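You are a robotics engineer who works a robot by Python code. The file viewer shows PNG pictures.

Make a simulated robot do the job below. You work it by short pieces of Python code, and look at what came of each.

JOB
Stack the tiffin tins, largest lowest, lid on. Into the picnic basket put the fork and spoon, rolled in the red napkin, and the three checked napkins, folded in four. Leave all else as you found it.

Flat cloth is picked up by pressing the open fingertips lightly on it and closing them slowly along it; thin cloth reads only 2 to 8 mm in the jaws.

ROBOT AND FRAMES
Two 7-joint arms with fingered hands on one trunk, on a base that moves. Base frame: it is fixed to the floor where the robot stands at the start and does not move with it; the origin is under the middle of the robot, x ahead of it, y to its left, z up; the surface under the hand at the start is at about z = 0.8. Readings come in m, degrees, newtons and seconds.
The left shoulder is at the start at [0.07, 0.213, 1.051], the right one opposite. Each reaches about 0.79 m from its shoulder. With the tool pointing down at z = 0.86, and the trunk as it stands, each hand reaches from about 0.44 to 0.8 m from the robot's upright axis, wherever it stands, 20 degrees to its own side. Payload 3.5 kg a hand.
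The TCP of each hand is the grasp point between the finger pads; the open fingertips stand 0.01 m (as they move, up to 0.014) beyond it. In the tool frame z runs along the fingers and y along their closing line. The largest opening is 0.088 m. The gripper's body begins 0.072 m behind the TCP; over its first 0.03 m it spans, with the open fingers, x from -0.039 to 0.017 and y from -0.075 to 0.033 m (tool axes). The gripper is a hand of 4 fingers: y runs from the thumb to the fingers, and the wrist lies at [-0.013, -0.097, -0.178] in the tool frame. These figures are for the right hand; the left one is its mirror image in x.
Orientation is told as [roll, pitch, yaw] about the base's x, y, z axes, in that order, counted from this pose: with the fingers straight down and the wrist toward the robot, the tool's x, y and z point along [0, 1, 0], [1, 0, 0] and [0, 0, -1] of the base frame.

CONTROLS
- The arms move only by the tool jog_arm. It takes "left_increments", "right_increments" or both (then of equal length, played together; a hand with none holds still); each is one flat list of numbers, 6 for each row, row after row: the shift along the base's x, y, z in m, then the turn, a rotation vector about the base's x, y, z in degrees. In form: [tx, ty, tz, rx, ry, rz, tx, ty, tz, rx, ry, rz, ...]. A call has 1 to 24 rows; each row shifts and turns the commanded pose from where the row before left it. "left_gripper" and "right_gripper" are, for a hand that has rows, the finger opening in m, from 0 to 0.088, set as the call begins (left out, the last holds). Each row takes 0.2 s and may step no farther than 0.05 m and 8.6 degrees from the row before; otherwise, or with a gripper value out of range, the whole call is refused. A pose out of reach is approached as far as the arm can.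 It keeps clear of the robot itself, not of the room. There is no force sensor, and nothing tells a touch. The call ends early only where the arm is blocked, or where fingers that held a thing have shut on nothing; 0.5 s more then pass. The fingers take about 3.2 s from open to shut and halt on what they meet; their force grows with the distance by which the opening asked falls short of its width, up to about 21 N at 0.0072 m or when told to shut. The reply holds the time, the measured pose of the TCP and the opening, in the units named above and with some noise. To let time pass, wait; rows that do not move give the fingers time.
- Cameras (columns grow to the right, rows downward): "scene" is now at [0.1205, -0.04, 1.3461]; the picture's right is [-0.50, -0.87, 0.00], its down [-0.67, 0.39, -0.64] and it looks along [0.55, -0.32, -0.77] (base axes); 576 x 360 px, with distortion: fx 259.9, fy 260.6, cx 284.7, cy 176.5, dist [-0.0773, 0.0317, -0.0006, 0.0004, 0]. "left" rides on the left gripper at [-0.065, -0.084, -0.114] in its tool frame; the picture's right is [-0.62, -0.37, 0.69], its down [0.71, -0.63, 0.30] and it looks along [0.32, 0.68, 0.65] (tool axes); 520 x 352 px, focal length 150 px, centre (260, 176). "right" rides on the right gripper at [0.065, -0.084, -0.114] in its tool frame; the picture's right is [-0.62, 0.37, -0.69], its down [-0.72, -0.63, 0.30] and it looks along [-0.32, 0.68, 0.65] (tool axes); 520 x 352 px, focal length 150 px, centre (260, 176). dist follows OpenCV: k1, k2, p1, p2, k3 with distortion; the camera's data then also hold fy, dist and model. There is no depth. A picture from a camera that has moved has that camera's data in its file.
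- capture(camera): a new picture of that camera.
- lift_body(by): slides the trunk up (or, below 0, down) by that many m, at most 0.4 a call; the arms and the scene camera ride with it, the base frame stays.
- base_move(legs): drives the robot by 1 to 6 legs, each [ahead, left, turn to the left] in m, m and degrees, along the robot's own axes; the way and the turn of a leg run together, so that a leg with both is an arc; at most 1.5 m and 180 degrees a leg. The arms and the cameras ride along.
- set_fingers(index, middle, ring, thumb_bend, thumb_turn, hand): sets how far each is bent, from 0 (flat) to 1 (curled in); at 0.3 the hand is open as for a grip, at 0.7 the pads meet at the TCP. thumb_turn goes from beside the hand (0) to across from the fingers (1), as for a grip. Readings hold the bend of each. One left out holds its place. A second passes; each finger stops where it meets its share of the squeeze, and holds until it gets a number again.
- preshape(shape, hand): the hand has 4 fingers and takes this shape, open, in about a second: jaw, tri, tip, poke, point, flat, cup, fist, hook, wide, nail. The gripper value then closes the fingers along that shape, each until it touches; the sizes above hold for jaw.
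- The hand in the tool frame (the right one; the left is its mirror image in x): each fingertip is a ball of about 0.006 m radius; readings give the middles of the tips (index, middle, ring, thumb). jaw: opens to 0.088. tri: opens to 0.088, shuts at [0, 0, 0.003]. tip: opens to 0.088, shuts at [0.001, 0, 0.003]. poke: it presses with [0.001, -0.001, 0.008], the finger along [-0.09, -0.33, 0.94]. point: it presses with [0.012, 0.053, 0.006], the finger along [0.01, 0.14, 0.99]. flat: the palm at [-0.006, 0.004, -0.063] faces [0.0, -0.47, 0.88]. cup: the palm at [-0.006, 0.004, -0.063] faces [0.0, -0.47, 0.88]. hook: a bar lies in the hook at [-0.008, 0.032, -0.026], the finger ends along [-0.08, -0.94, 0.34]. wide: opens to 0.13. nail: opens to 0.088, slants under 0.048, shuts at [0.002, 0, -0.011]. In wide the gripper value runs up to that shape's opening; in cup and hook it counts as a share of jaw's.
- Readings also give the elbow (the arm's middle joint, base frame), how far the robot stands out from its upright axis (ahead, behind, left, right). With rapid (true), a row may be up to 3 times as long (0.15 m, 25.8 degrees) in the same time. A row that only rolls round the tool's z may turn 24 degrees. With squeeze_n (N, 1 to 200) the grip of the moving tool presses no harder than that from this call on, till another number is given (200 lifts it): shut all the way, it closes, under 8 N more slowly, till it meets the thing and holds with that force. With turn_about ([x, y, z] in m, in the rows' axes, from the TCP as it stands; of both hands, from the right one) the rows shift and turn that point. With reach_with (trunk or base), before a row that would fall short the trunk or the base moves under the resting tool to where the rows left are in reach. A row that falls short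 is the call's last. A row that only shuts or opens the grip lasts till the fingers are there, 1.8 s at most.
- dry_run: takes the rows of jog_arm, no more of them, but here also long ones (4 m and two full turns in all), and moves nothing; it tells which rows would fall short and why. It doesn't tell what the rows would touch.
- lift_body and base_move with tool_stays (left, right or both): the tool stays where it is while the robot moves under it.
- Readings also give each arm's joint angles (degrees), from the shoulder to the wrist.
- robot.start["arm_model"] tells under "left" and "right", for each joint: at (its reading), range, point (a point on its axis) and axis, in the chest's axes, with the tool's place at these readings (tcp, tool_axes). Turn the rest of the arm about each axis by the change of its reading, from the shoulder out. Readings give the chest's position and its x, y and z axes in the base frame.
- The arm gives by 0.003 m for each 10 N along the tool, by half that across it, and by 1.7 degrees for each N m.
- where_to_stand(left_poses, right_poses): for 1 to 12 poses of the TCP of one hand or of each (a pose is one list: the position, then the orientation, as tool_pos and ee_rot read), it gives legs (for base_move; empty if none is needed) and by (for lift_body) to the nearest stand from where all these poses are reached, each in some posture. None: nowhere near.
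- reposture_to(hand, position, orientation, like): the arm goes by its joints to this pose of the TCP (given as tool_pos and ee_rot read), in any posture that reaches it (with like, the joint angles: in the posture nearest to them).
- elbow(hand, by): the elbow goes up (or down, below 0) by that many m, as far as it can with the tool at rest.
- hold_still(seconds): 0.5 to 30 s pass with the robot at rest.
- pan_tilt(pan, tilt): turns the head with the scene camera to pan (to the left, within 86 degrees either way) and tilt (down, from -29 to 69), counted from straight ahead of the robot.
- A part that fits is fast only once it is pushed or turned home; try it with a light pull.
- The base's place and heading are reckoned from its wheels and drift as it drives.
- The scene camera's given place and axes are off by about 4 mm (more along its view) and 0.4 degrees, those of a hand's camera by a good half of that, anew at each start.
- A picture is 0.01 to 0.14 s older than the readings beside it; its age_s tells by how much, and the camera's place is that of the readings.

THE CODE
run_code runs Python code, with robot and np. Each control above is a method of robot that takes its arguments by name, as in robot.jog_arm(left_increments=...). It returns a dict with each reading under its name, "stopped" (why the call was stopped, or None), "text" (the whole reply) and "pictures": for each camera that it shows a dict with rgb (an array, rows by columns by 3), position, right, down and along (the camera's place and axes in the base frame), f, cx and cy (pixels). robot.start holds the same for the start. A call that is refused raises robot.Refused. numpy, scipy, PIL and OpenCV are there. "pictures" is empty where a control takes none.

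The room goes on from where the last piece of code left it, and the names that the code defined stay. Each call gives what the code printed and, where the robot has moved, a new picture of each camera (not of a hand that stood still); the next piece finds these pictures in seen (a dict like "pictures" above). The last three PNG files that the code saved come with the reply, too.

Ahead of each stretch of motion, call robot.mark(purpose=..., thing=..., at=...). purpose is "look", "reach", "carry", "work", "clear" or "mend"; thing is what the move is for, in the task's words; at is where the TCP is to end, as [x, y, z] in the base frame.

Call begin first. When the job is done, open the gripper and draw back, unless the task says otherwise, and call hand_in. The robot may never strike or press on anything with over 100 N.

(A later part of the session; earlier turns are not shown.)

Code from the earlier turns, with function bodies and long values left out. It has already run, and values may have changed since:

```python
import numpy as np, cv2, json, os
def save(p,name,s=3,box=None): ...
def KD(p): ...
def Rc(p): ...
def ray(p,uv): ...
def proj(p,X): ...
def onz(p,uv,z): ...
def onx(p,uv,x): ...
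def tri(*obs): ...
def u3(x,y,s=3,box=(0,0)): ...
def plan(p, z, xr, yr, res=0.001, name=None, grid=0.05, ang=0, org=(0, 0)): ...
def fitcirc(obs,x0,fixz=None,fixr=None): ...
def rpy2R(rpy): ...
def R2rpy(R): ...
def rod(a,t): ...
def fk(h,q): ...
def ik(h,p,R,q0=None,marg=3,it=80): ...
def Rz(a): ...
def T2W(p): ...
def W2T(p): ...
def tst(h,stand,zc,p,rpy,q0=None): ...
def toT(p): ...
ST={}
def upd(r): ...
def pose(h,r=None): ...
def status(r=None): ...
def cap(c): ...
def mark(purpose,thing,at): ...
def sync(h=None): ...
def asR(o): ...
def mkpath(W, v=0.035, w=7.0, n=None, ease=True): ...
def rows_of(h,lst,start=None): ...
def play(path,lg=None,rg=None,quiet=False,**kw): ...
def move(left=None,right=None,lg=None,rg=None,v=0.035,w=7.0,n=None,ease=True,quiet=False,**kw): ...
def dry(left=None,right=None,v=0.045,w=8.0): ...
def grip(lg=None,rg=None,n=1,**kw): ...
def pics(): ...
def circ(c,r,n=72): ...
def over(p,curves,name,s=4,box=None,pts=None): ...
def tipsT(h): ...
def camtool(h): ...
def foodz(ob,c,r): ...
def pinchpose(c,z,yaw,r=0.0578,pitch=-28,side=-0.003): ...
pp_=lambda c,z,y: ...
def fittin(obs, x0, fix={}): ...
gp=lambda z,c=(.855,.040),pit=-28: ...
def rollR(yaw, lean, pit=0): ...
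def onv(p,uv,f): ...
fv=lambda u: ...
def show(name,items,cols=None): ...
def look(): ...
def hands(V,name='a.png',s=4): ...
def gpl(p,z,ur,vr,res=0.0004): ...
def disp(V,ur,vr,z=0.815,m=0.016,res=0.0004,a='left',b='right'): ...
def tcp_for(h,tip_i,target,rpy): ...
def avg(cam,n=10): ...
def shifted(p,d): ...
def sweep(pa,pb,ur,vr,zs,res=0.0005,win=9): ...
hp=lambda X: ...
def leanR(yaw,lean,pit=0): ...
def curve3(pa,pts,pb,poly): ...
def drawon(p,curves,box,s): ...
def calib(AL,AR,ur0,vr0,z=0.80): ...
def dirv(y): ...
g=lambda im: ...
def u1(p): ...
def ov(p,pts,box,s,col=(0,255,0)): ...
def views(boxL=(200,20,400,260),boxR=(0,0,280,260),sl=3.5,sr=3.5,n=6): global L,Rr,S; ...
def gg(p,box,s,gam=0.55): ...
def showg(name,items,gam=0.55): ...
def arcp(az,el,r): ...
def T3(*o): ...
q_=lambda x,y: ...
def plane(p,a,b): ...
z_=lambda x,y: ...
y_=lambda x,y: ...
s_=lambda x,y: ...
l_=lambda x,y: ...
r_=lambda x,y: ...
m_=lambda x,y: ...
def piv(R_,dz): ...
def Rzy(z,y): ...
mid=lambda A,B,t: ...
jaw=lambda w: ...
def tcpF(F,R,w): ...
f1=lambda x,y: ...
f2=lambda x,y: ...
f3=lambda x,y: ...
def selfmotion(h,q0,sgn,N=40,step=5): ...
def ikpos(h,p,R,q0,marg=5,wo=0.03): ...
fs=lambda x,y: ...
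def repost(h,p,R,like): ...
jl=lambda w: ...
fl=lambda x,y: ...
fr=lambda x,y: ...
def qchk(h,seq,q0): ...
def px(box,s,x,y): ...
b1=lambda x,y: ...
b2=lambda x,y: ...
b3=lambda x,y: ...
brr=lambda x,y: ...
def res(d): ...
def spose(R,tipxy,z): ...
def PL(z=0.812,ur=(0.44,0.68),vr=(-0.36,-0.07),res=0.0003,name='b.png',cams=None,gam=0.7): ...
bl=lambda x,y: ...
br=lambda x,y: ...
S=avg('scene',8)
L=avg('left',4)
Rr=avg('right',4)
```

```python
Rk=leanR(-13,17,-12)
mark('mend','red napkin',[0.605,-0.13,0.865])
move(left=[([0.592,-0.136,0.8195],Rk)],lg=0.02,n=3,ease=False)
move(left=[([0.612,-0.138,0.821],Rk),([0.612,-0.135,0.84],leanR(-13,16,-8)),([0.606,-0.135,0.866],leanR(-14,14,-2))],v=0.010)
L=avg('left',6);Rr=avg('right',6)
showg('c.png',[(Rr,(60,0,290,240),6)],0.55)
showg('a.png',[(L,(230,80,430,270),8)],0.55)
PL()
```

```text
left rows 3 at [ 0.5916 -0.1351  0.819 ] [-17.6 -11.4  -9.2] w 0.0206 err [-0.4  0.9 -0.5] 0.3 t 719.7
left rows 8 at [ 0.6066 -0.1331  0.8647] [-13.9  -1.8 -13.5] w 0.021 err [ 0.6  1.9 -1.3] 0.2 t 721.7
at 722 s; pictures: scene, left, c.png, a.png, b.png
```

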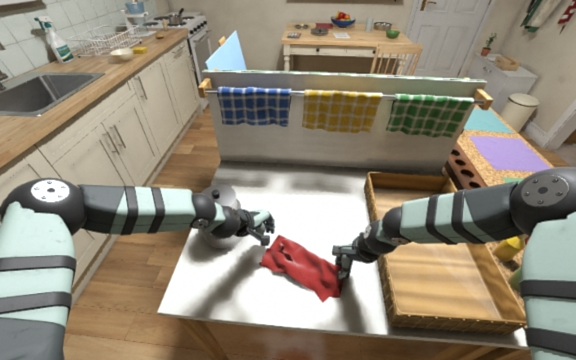

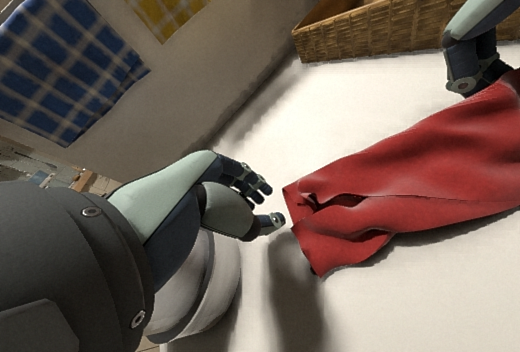

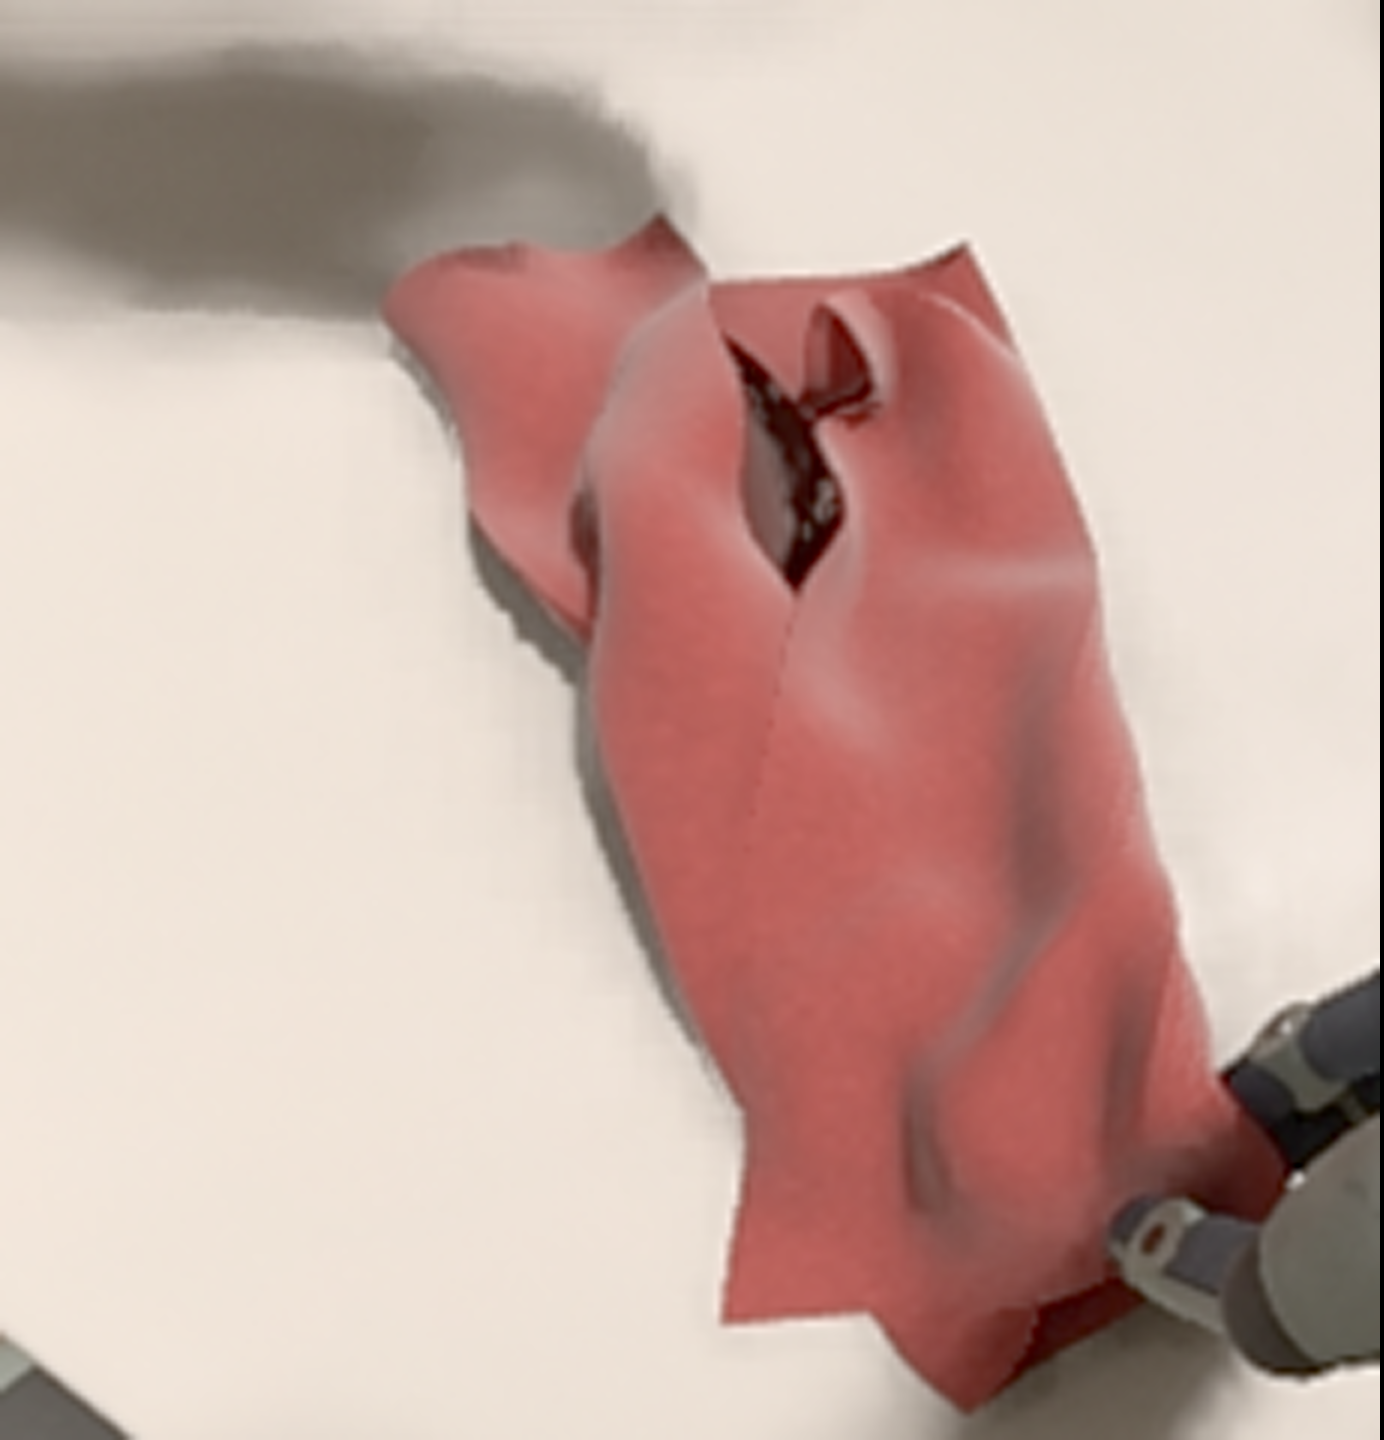

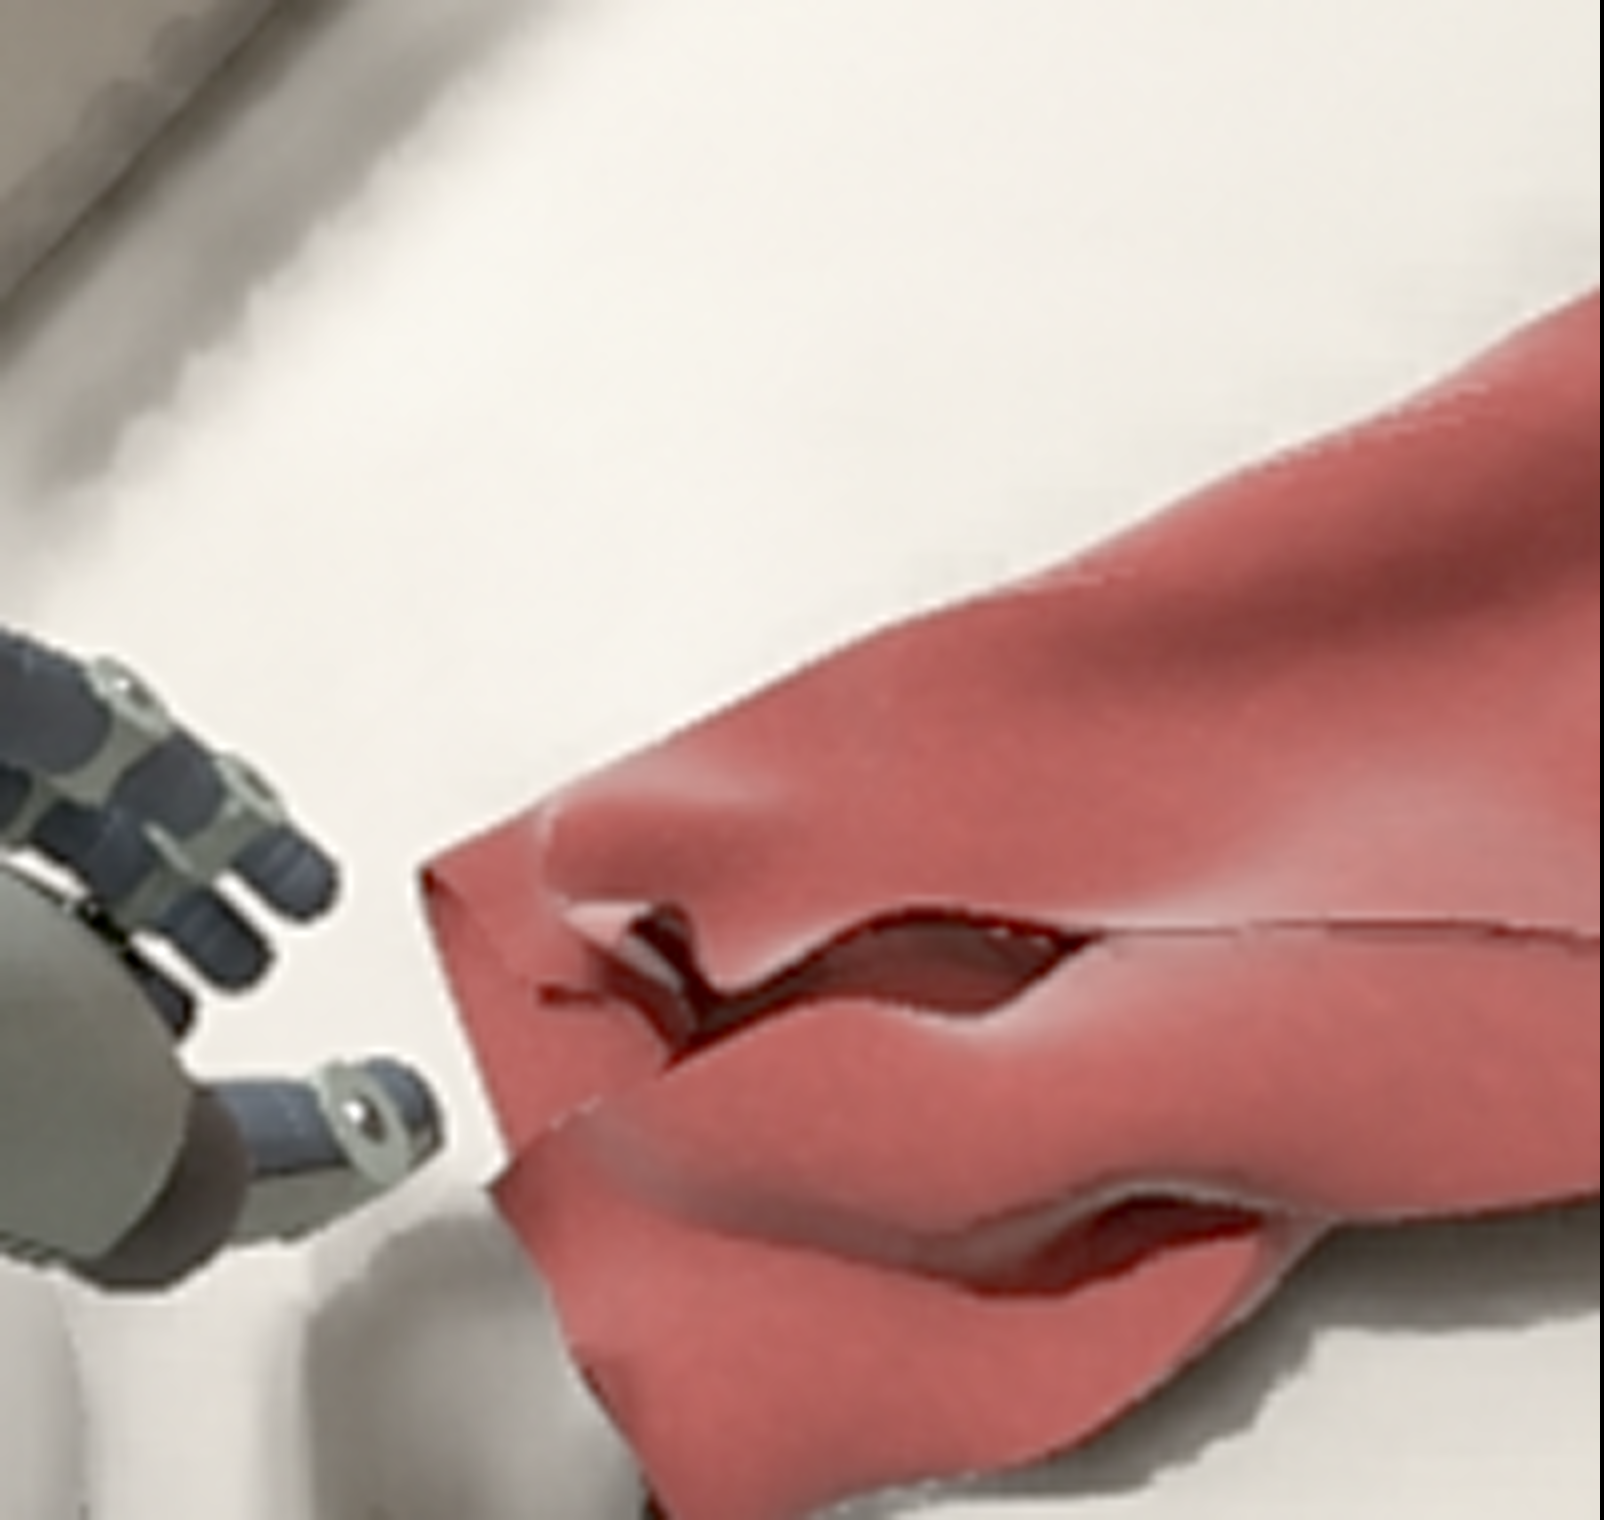

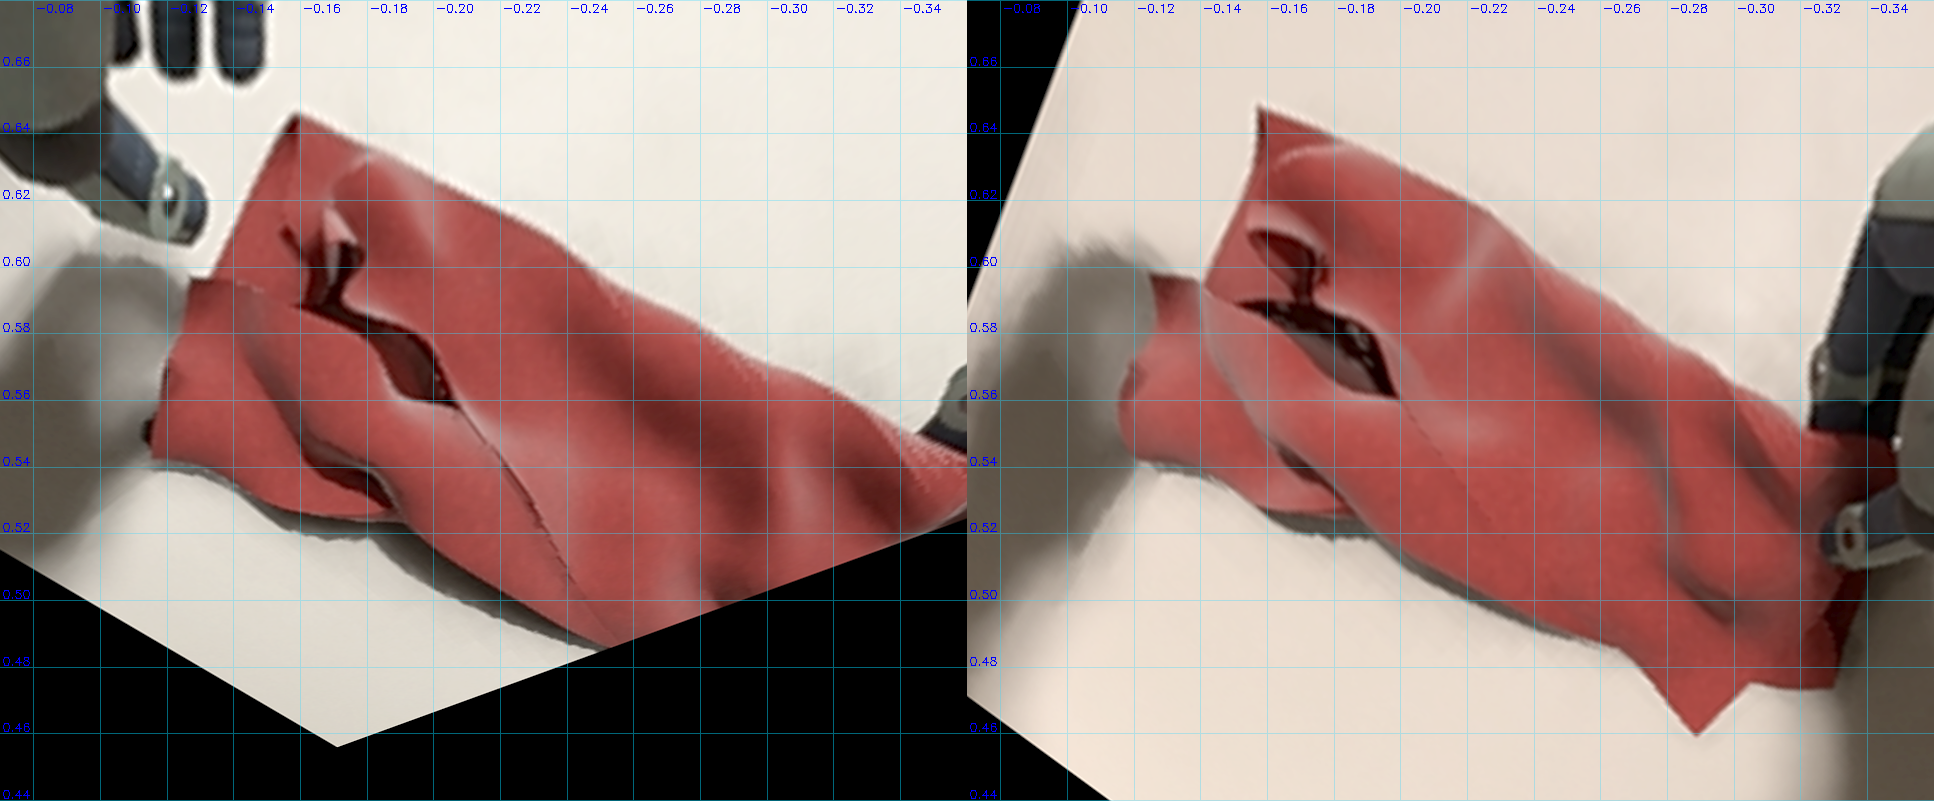

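```python
RS=shifted(Rr,np.array([-0.004,0.0009,0]))
bl=lambda x,y:(230+x/8-.5,80+y/8-.5)
br=lambda x,y:(60+x/6-.5,y/6-.5)
print('far fold corner',tri((L,bl(420,870)),(RS,br(968,240))))
print('inner corner',tri((L,bl(487,1187)),(RS,br(660,212))))
print('curl top',tri((L,bl(650,905)),(RS,br(828,305))))
print('curl back',tri((L,bl(570,912)),(RS,br(845,290))))
print('hem low',tri((L,bl(725,988)),(RS,br(815,425))))
print('hem high',tri((L,bl(900,905)),(RS,br(842,505))))
print('cross',tri((L,bl(1105,932)),(RS,br(795,592))))
showg('c.png',[(Rr,(170,25,240,110),16)],0.5)
showg('a.png',[(L,(275,165,355,235),18)],0.5)
```

```text
far fold corner (array([ 0.6483, -0.1588,  0.813 ]), [0.0029, 0.0029])
inner corner (array([ 0.5977, -0.1281,  0.8149]), [0.0022, 0.0022])
curl top (array([ 0.5978, -0.1738,  0.8338]), [0.0019, 0.0019])
curl back (array([ 0.609 , -0.1669,  0.827 ]), [0.0007, 0.0007])
hem low (array([ 0.5919, -0.1737,  0.8113]), [0.0018, 0.0018])
hem high (array([ 0.5781, -0.1955,  0.8209]), [0.0024, 0.0024])
cross (array([ 0.5577, -0.2049,  0.8229]), [0.0028, 0.0028])
at 722 s; pictures: c.png, a.png
```

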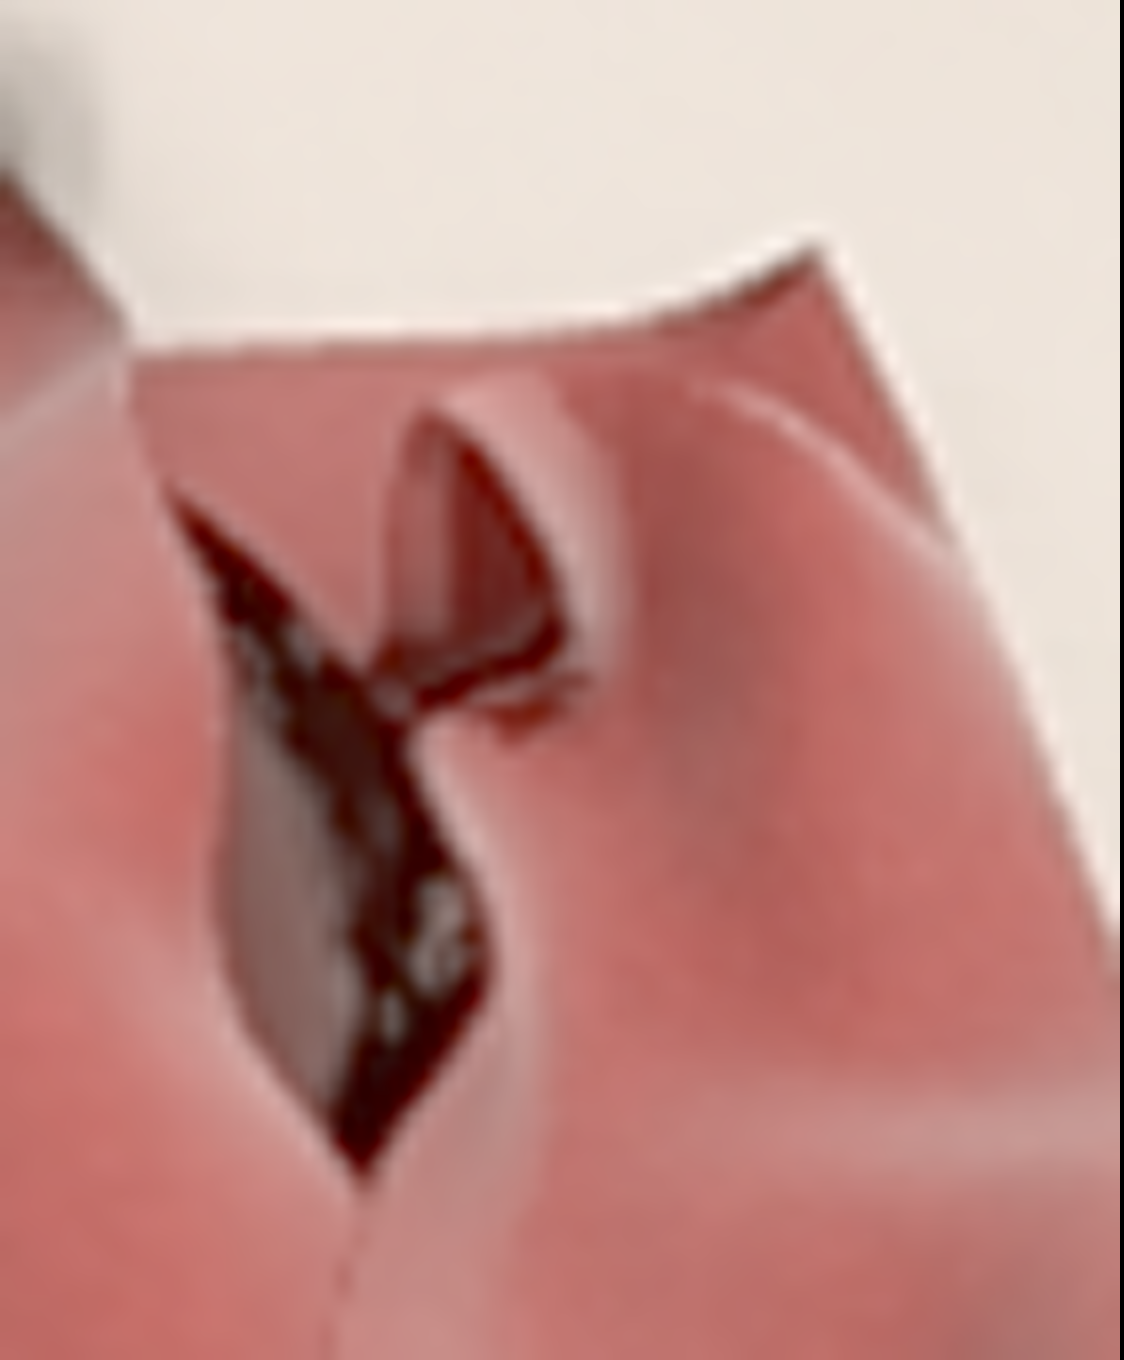

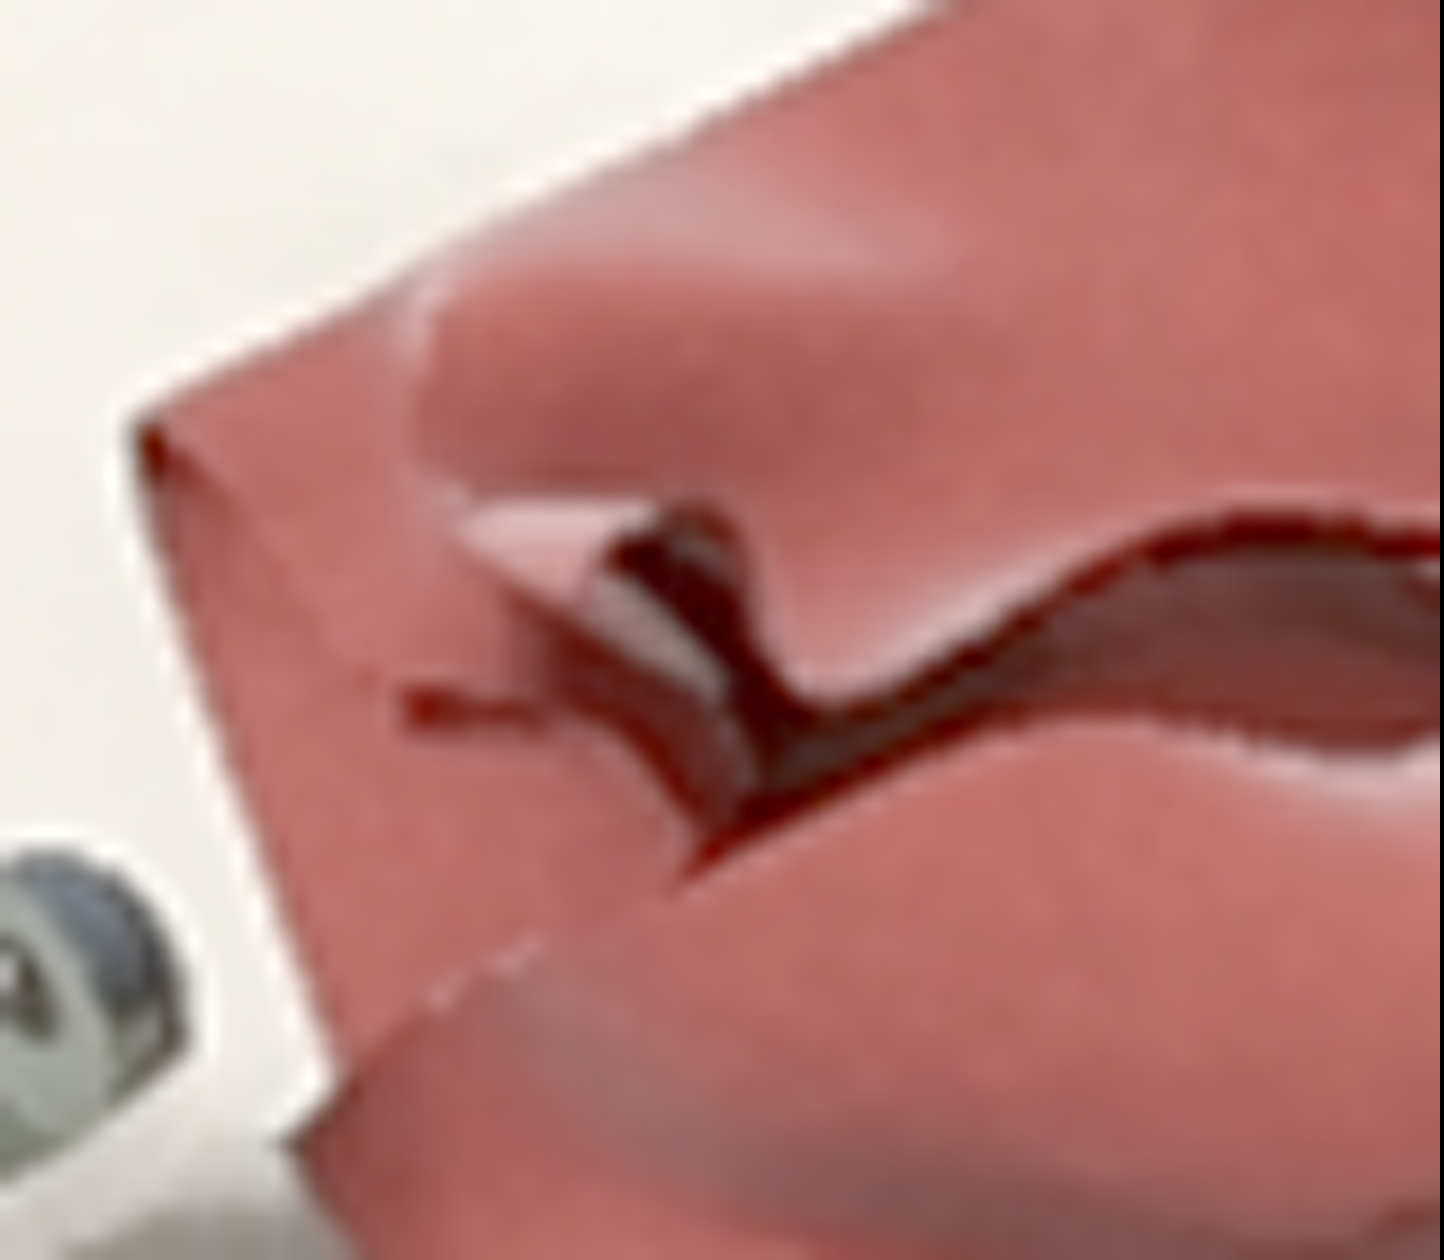

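```python
def clear_tins(p,R,h='left'):
    sx=-1 if h=='left' else 1
    pts=[(x*sx,y,z) for x in(-0.039,0.02) for y in(-0.075,0.035) for z in(-0.072,-0.102)]
    P=[p+R@np.array(q) for q in pts];out=[]
    def dist(q):
        r=np.hypot(q[0]-0.657,q[1]-0.015)
        d1=np.hypot(max(r-0.06,0),max(q[2]-0.958,0));d2=np.hypot(max(r-0.012,0),max(q[2]-0.982,0));return min(d1,d2)
    w=p+R@np.array([-0.013*sx,-0.097,-0.178]);m=p+R@np.array([-0.012*sx,-0.06,-0.135]);c=p+R@np.array([0.065*sx,-0.084,-0.114])
    return np.round([min(dist(q) for q in P),dist(m)-0.045,dist(w)-0.04,dist(c)-0.02],3)
RE=leanR(-95,-2,10)
pc=np.array([0.606,-0.171,0.8235])
seq=[([0.605,-0.155,0.868],leanR(-55,4,6)),([0.606,-0.171,0.855],RE),(pc,RE)]
for p,R in seq: print(clear_tins(np.array(p),R))
qchk('left',seq,ST['left_joint angles'])
mark('mend','red napkin',pc)
move(left=seq[:2],lg=0.028,v=0.02,w=8)
L=avg('left',6);Rr=avg('right',6)
print(tipsT('left'))
showg('c.png',[(Rr,(60,0,290,240),5)],0.55)
showg('a.png',[(L,(200,120,380,300),8)],0.55)
```

```text
[0.045 0.044 0.072 0.125]
[0.068 0.06  0.073 0.086]
[0.068 0.052 0.05  0.084]
[106.  20.  44.  82.  19. -16. -71.] 0.0 [0.4  0.07 1.23]
[ 104.    8.   36.   68.   12.  -39. -101.] 0.0001 [0.41 0.01 1.22]
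[ 100.    7.   35.   65.   11.  -38. -102.] 0.0001 [0.42 0.01 1.2 ]
left rows 12 at [ 0.6066 -0.1694  0.8543] [  1.8  10.1 -94.9] w 0.029 err [ 0.6  1.6 -0.7] 0.3 t 724.5
[[ 0.5998 -0.1885  0.848 ]
 [ 0.6146 -0.1896  0.8485]
 [ 0.6272 -0.1911  0.8509]
 [ 0.6081 -0.1482  0.856 ]]
at 724 s; pictures: scene, left, c.png, a.png
```

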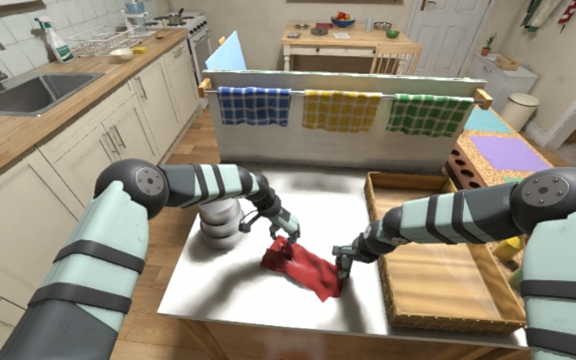

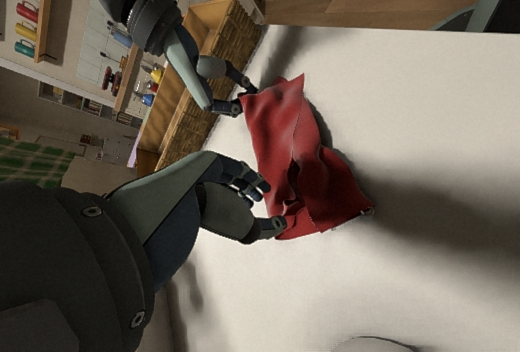

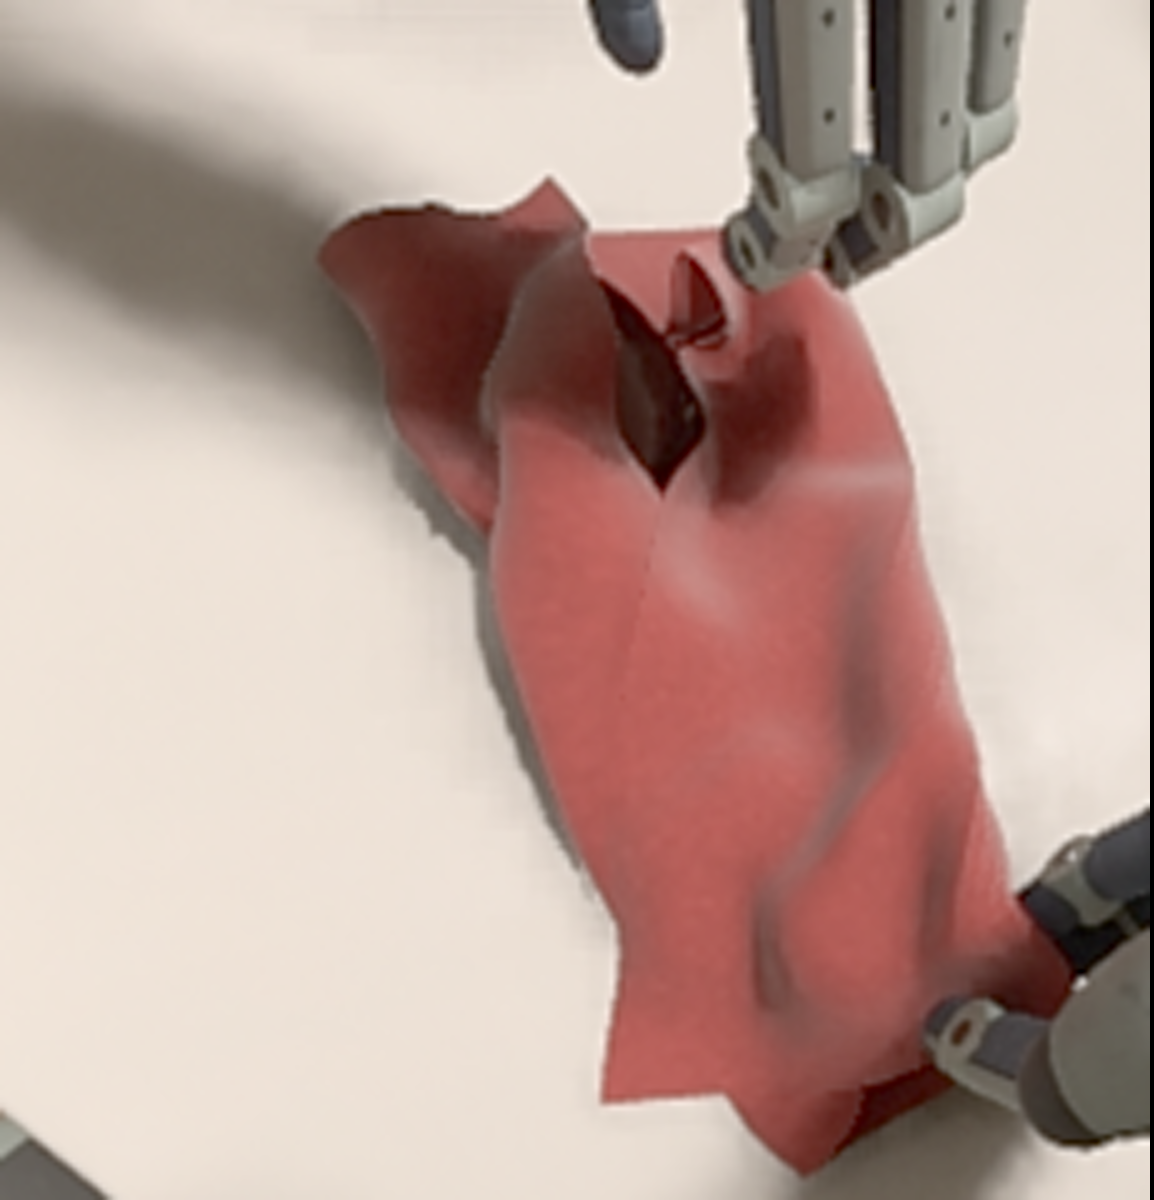

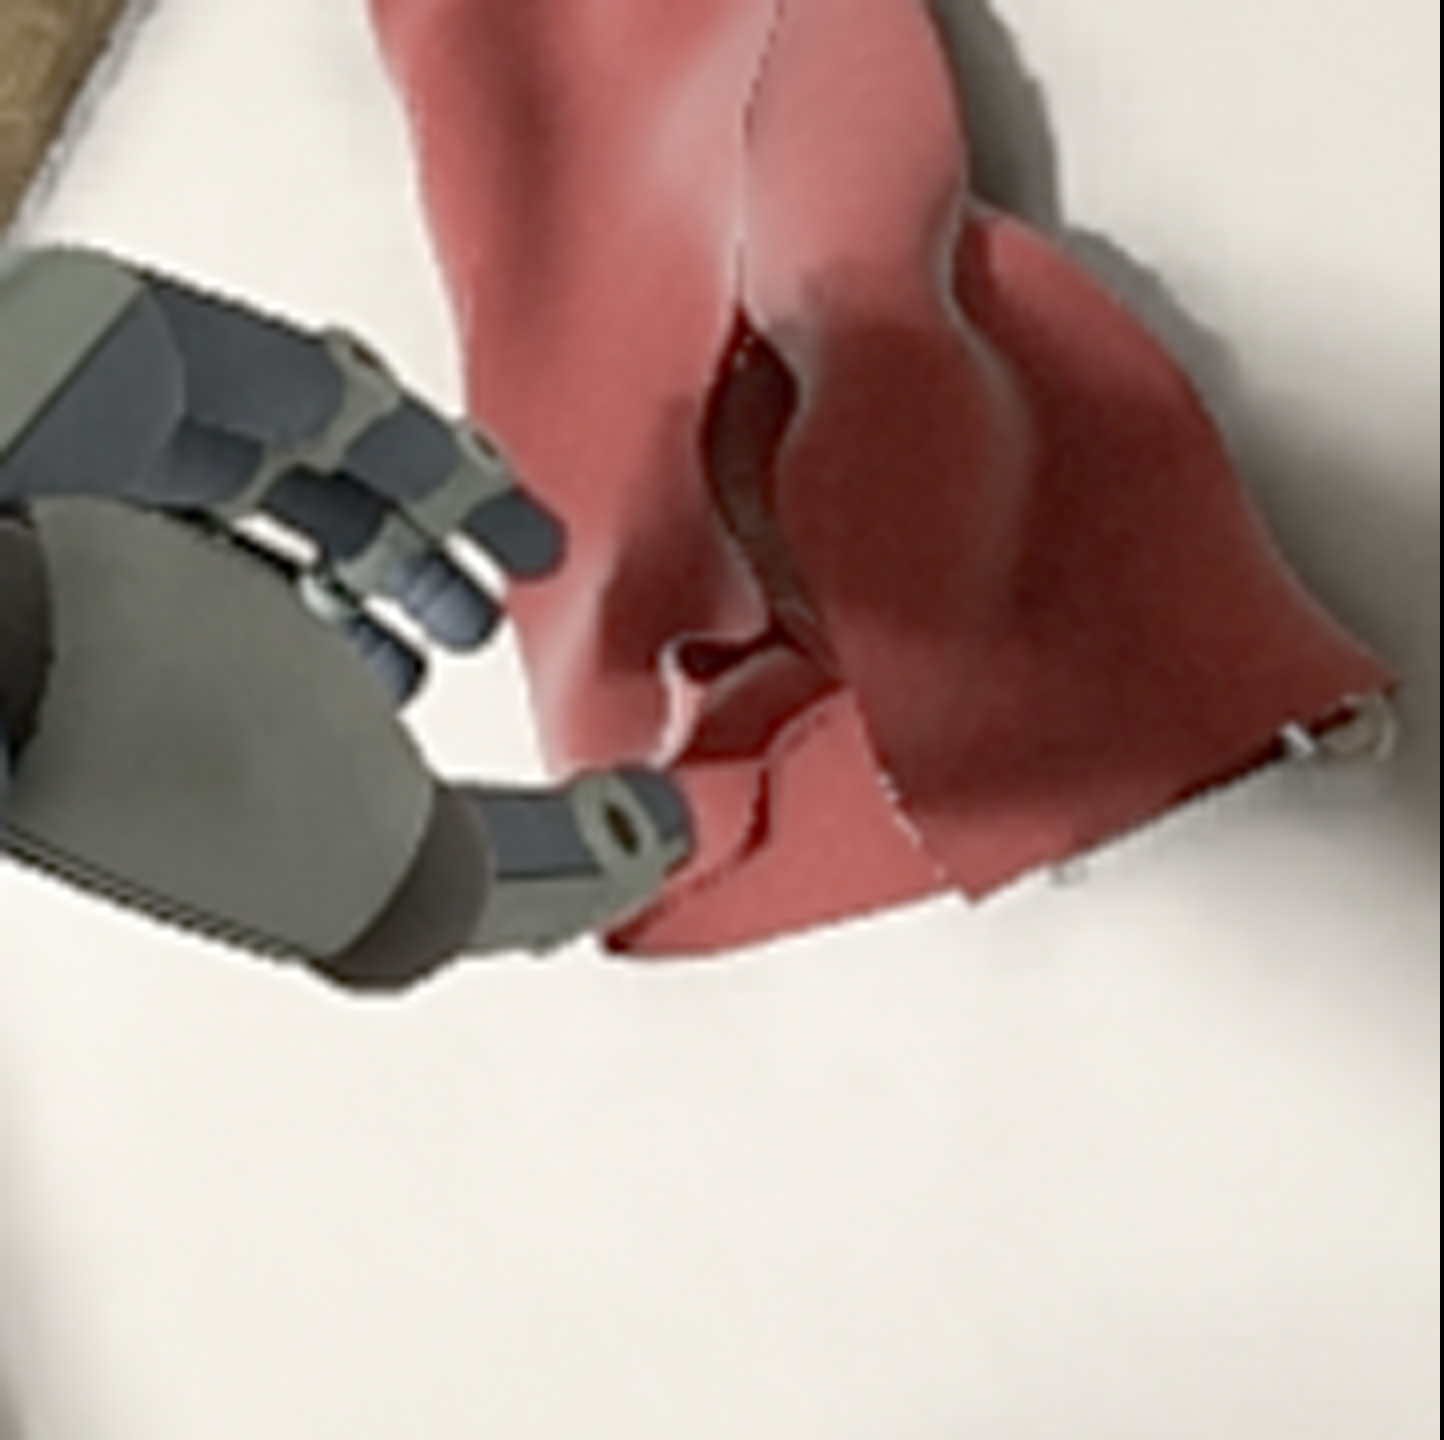

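```python
pc=np.array([0.607,-0.1715,0.8225])
move(left=[(pc,RE)],v=0.010)
grip(lg=0.0,squeeze_n=10)
grip(lg=0.0)
print(tipsT('left'))
mark('mend','red napkin',[0.605,-0.165,0.865])
move(left=[([0.607,-0.165,0.865],leanR(-88,0,8))],v=0.012)
L=avg('left',4);Rr=avg('right',4)
showg('c.png',[(Rr,(60,0,290,240),5)],0.55)
showg('a.png',[(L,(200,120,380,300),8)],0.55)
```

```text
left rows 5 at [ 0.6067 -0.1701  0.8214] [  1.8  10.2 -94.8] w 0.029 err [-0.3  1.4 -1.1] 0.3 t 725.7
left rows 1 at [ 0.6067 -0.17    0.8216] [  1.9  10.2 -94.8] w 0.0 err [-0.3  1.5 -0.9] 0.3 t 728.1
left rows 1 at [ 0.6067 -0.17    0.8216] [  1.9  10.2 -94.8] w 0.0 err [-0.3  1.5 -0.9] 0.3 t 728.4
[[ 0.6    -0.1736  0.8165]
 [ 0.6164 -0.1709  0.8179]
 [ 0.6298 -0.1714  0.8223]
 [ 0.6065 -0.1677  0.8187]]
left rows 5 at [ 0.6068 -0.164   0.8638] [  0.1   8.1 -88. ] w 0.0 err [-0.2  1.  -1.2] 0.1 t 729.8
at 730 s; pictures: scene, left, c.png, a.png
```

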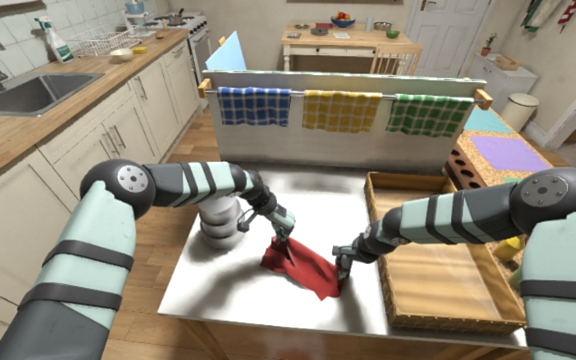

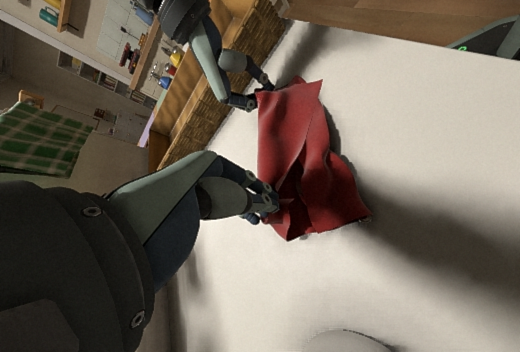

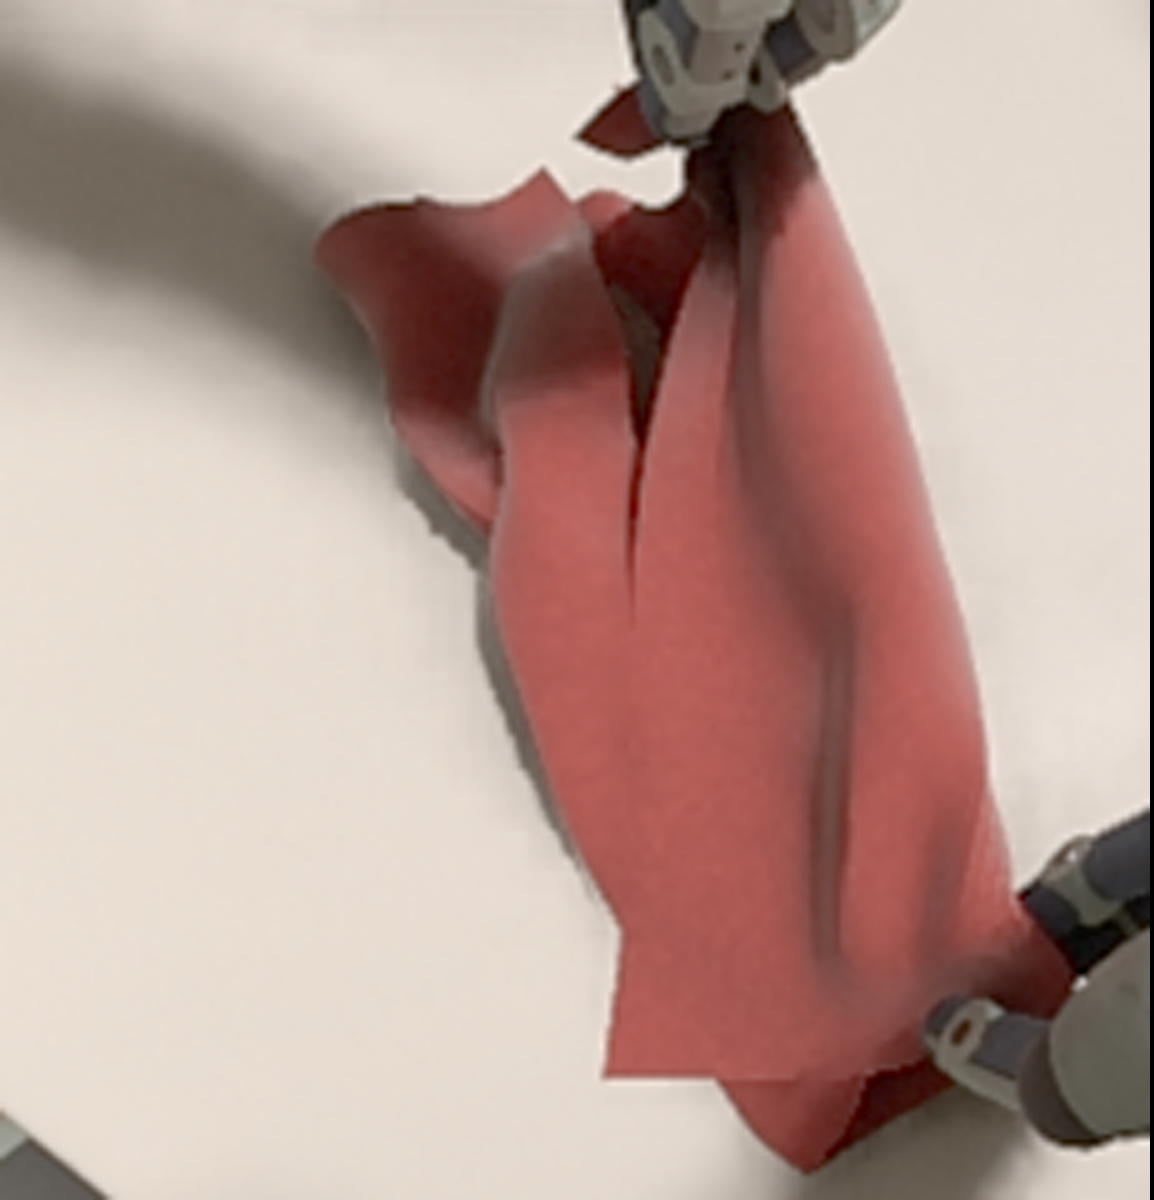

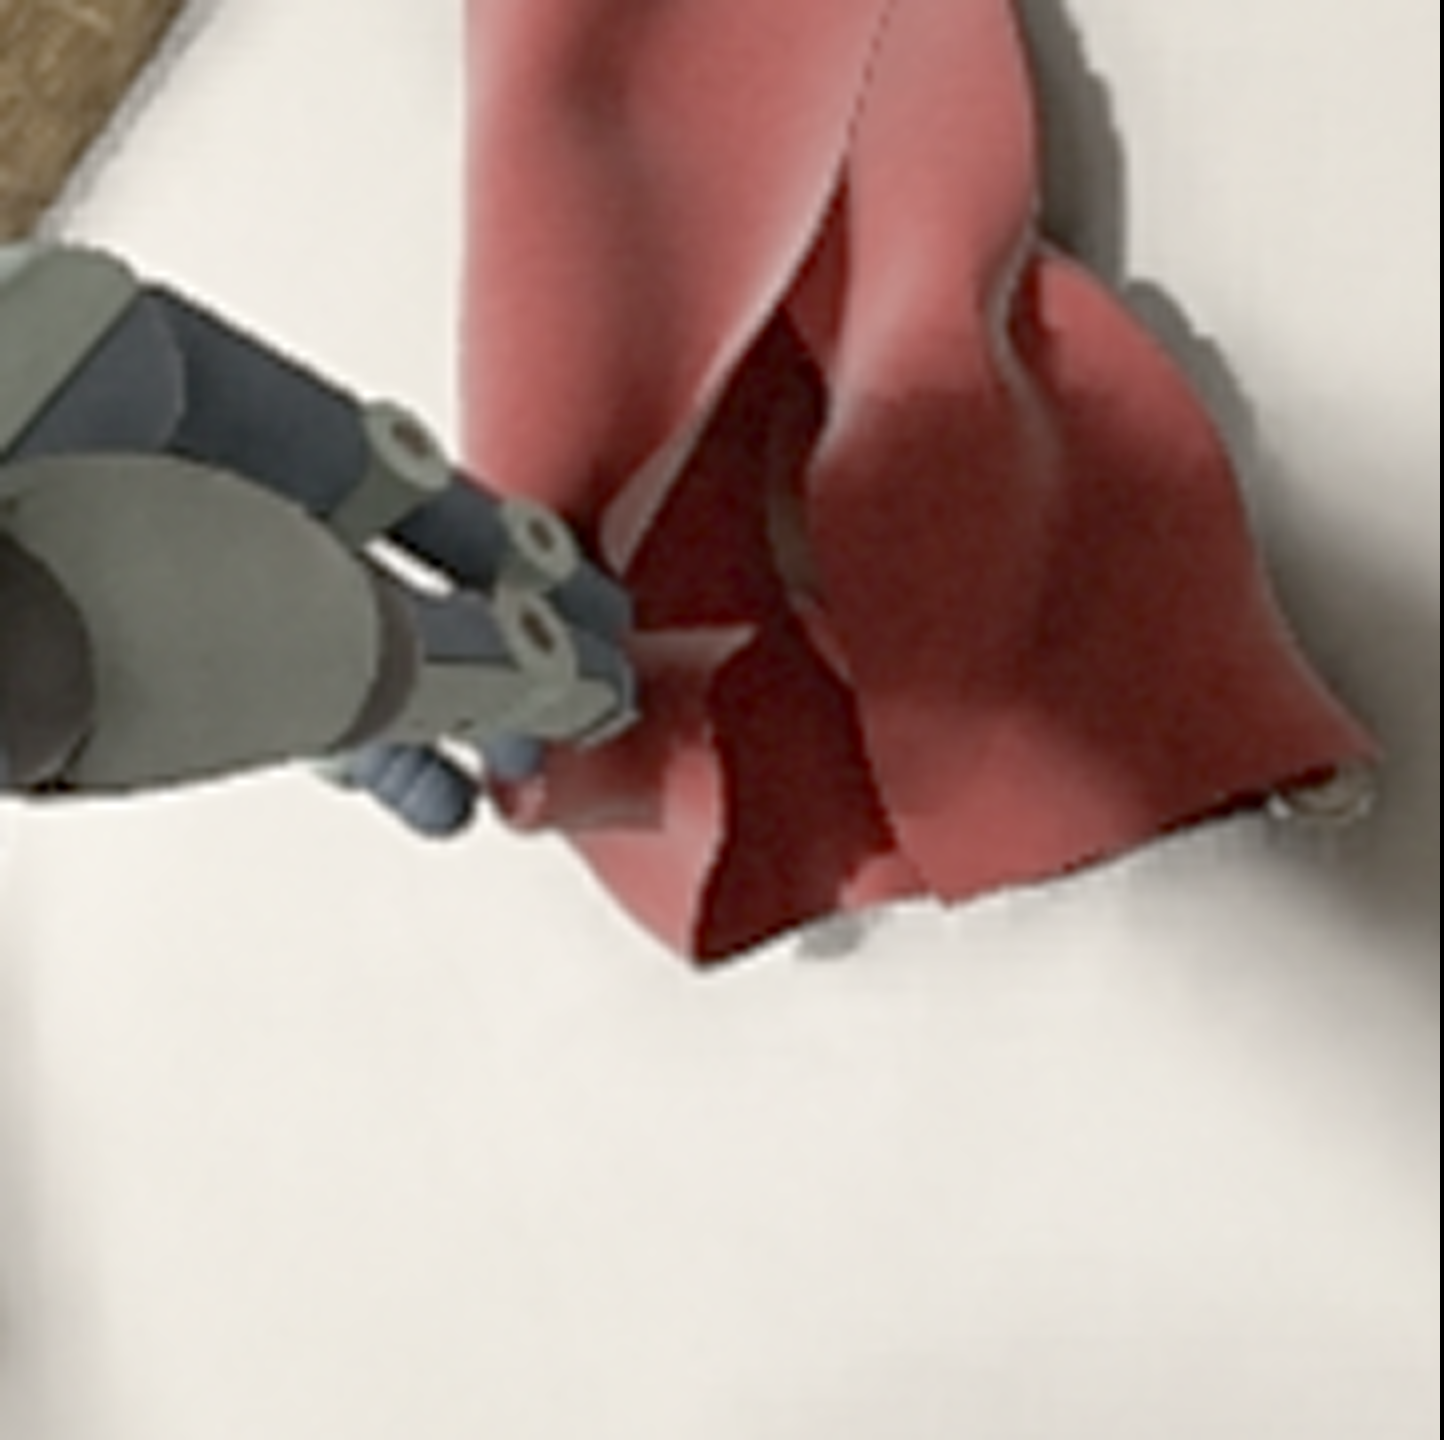

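```python
mark('mend','red napkin',[0.575,-0.145,0.903])
seq=[([0.597,-0.153,0.897],leanR(-80,2,4)),([0.575,-0.145,0.903],leanR(-75,2,2))]
for p,R in seq: print(clear_tins(np.array(p),R))
move(left=seq,v=0.012)
L=avg('left',4);Rr=avg('right',4);S=avg('scene',4)
showg('c.png',[(Rr,(20,0,290,240),5)],0.55)
showg('a.png',[(L,(220,60,400,300),6)],0.5)
showg('b.png',[(S,(230,200,370,315),9)],0.6)
```

```text
[0.04  0.057 0.089 0.105]
[0.044 0.062 0.095 0.124]
left rows 6 at [ 0.5752 -0.1433  0.902 ] [ -2.1   1.9 -75. ] w 0.0 err [ 0.2  1.7 -1. ] 0.2 t 731.5
at 732 s; pictures: scene, left, c.png, a.png, b.png
```

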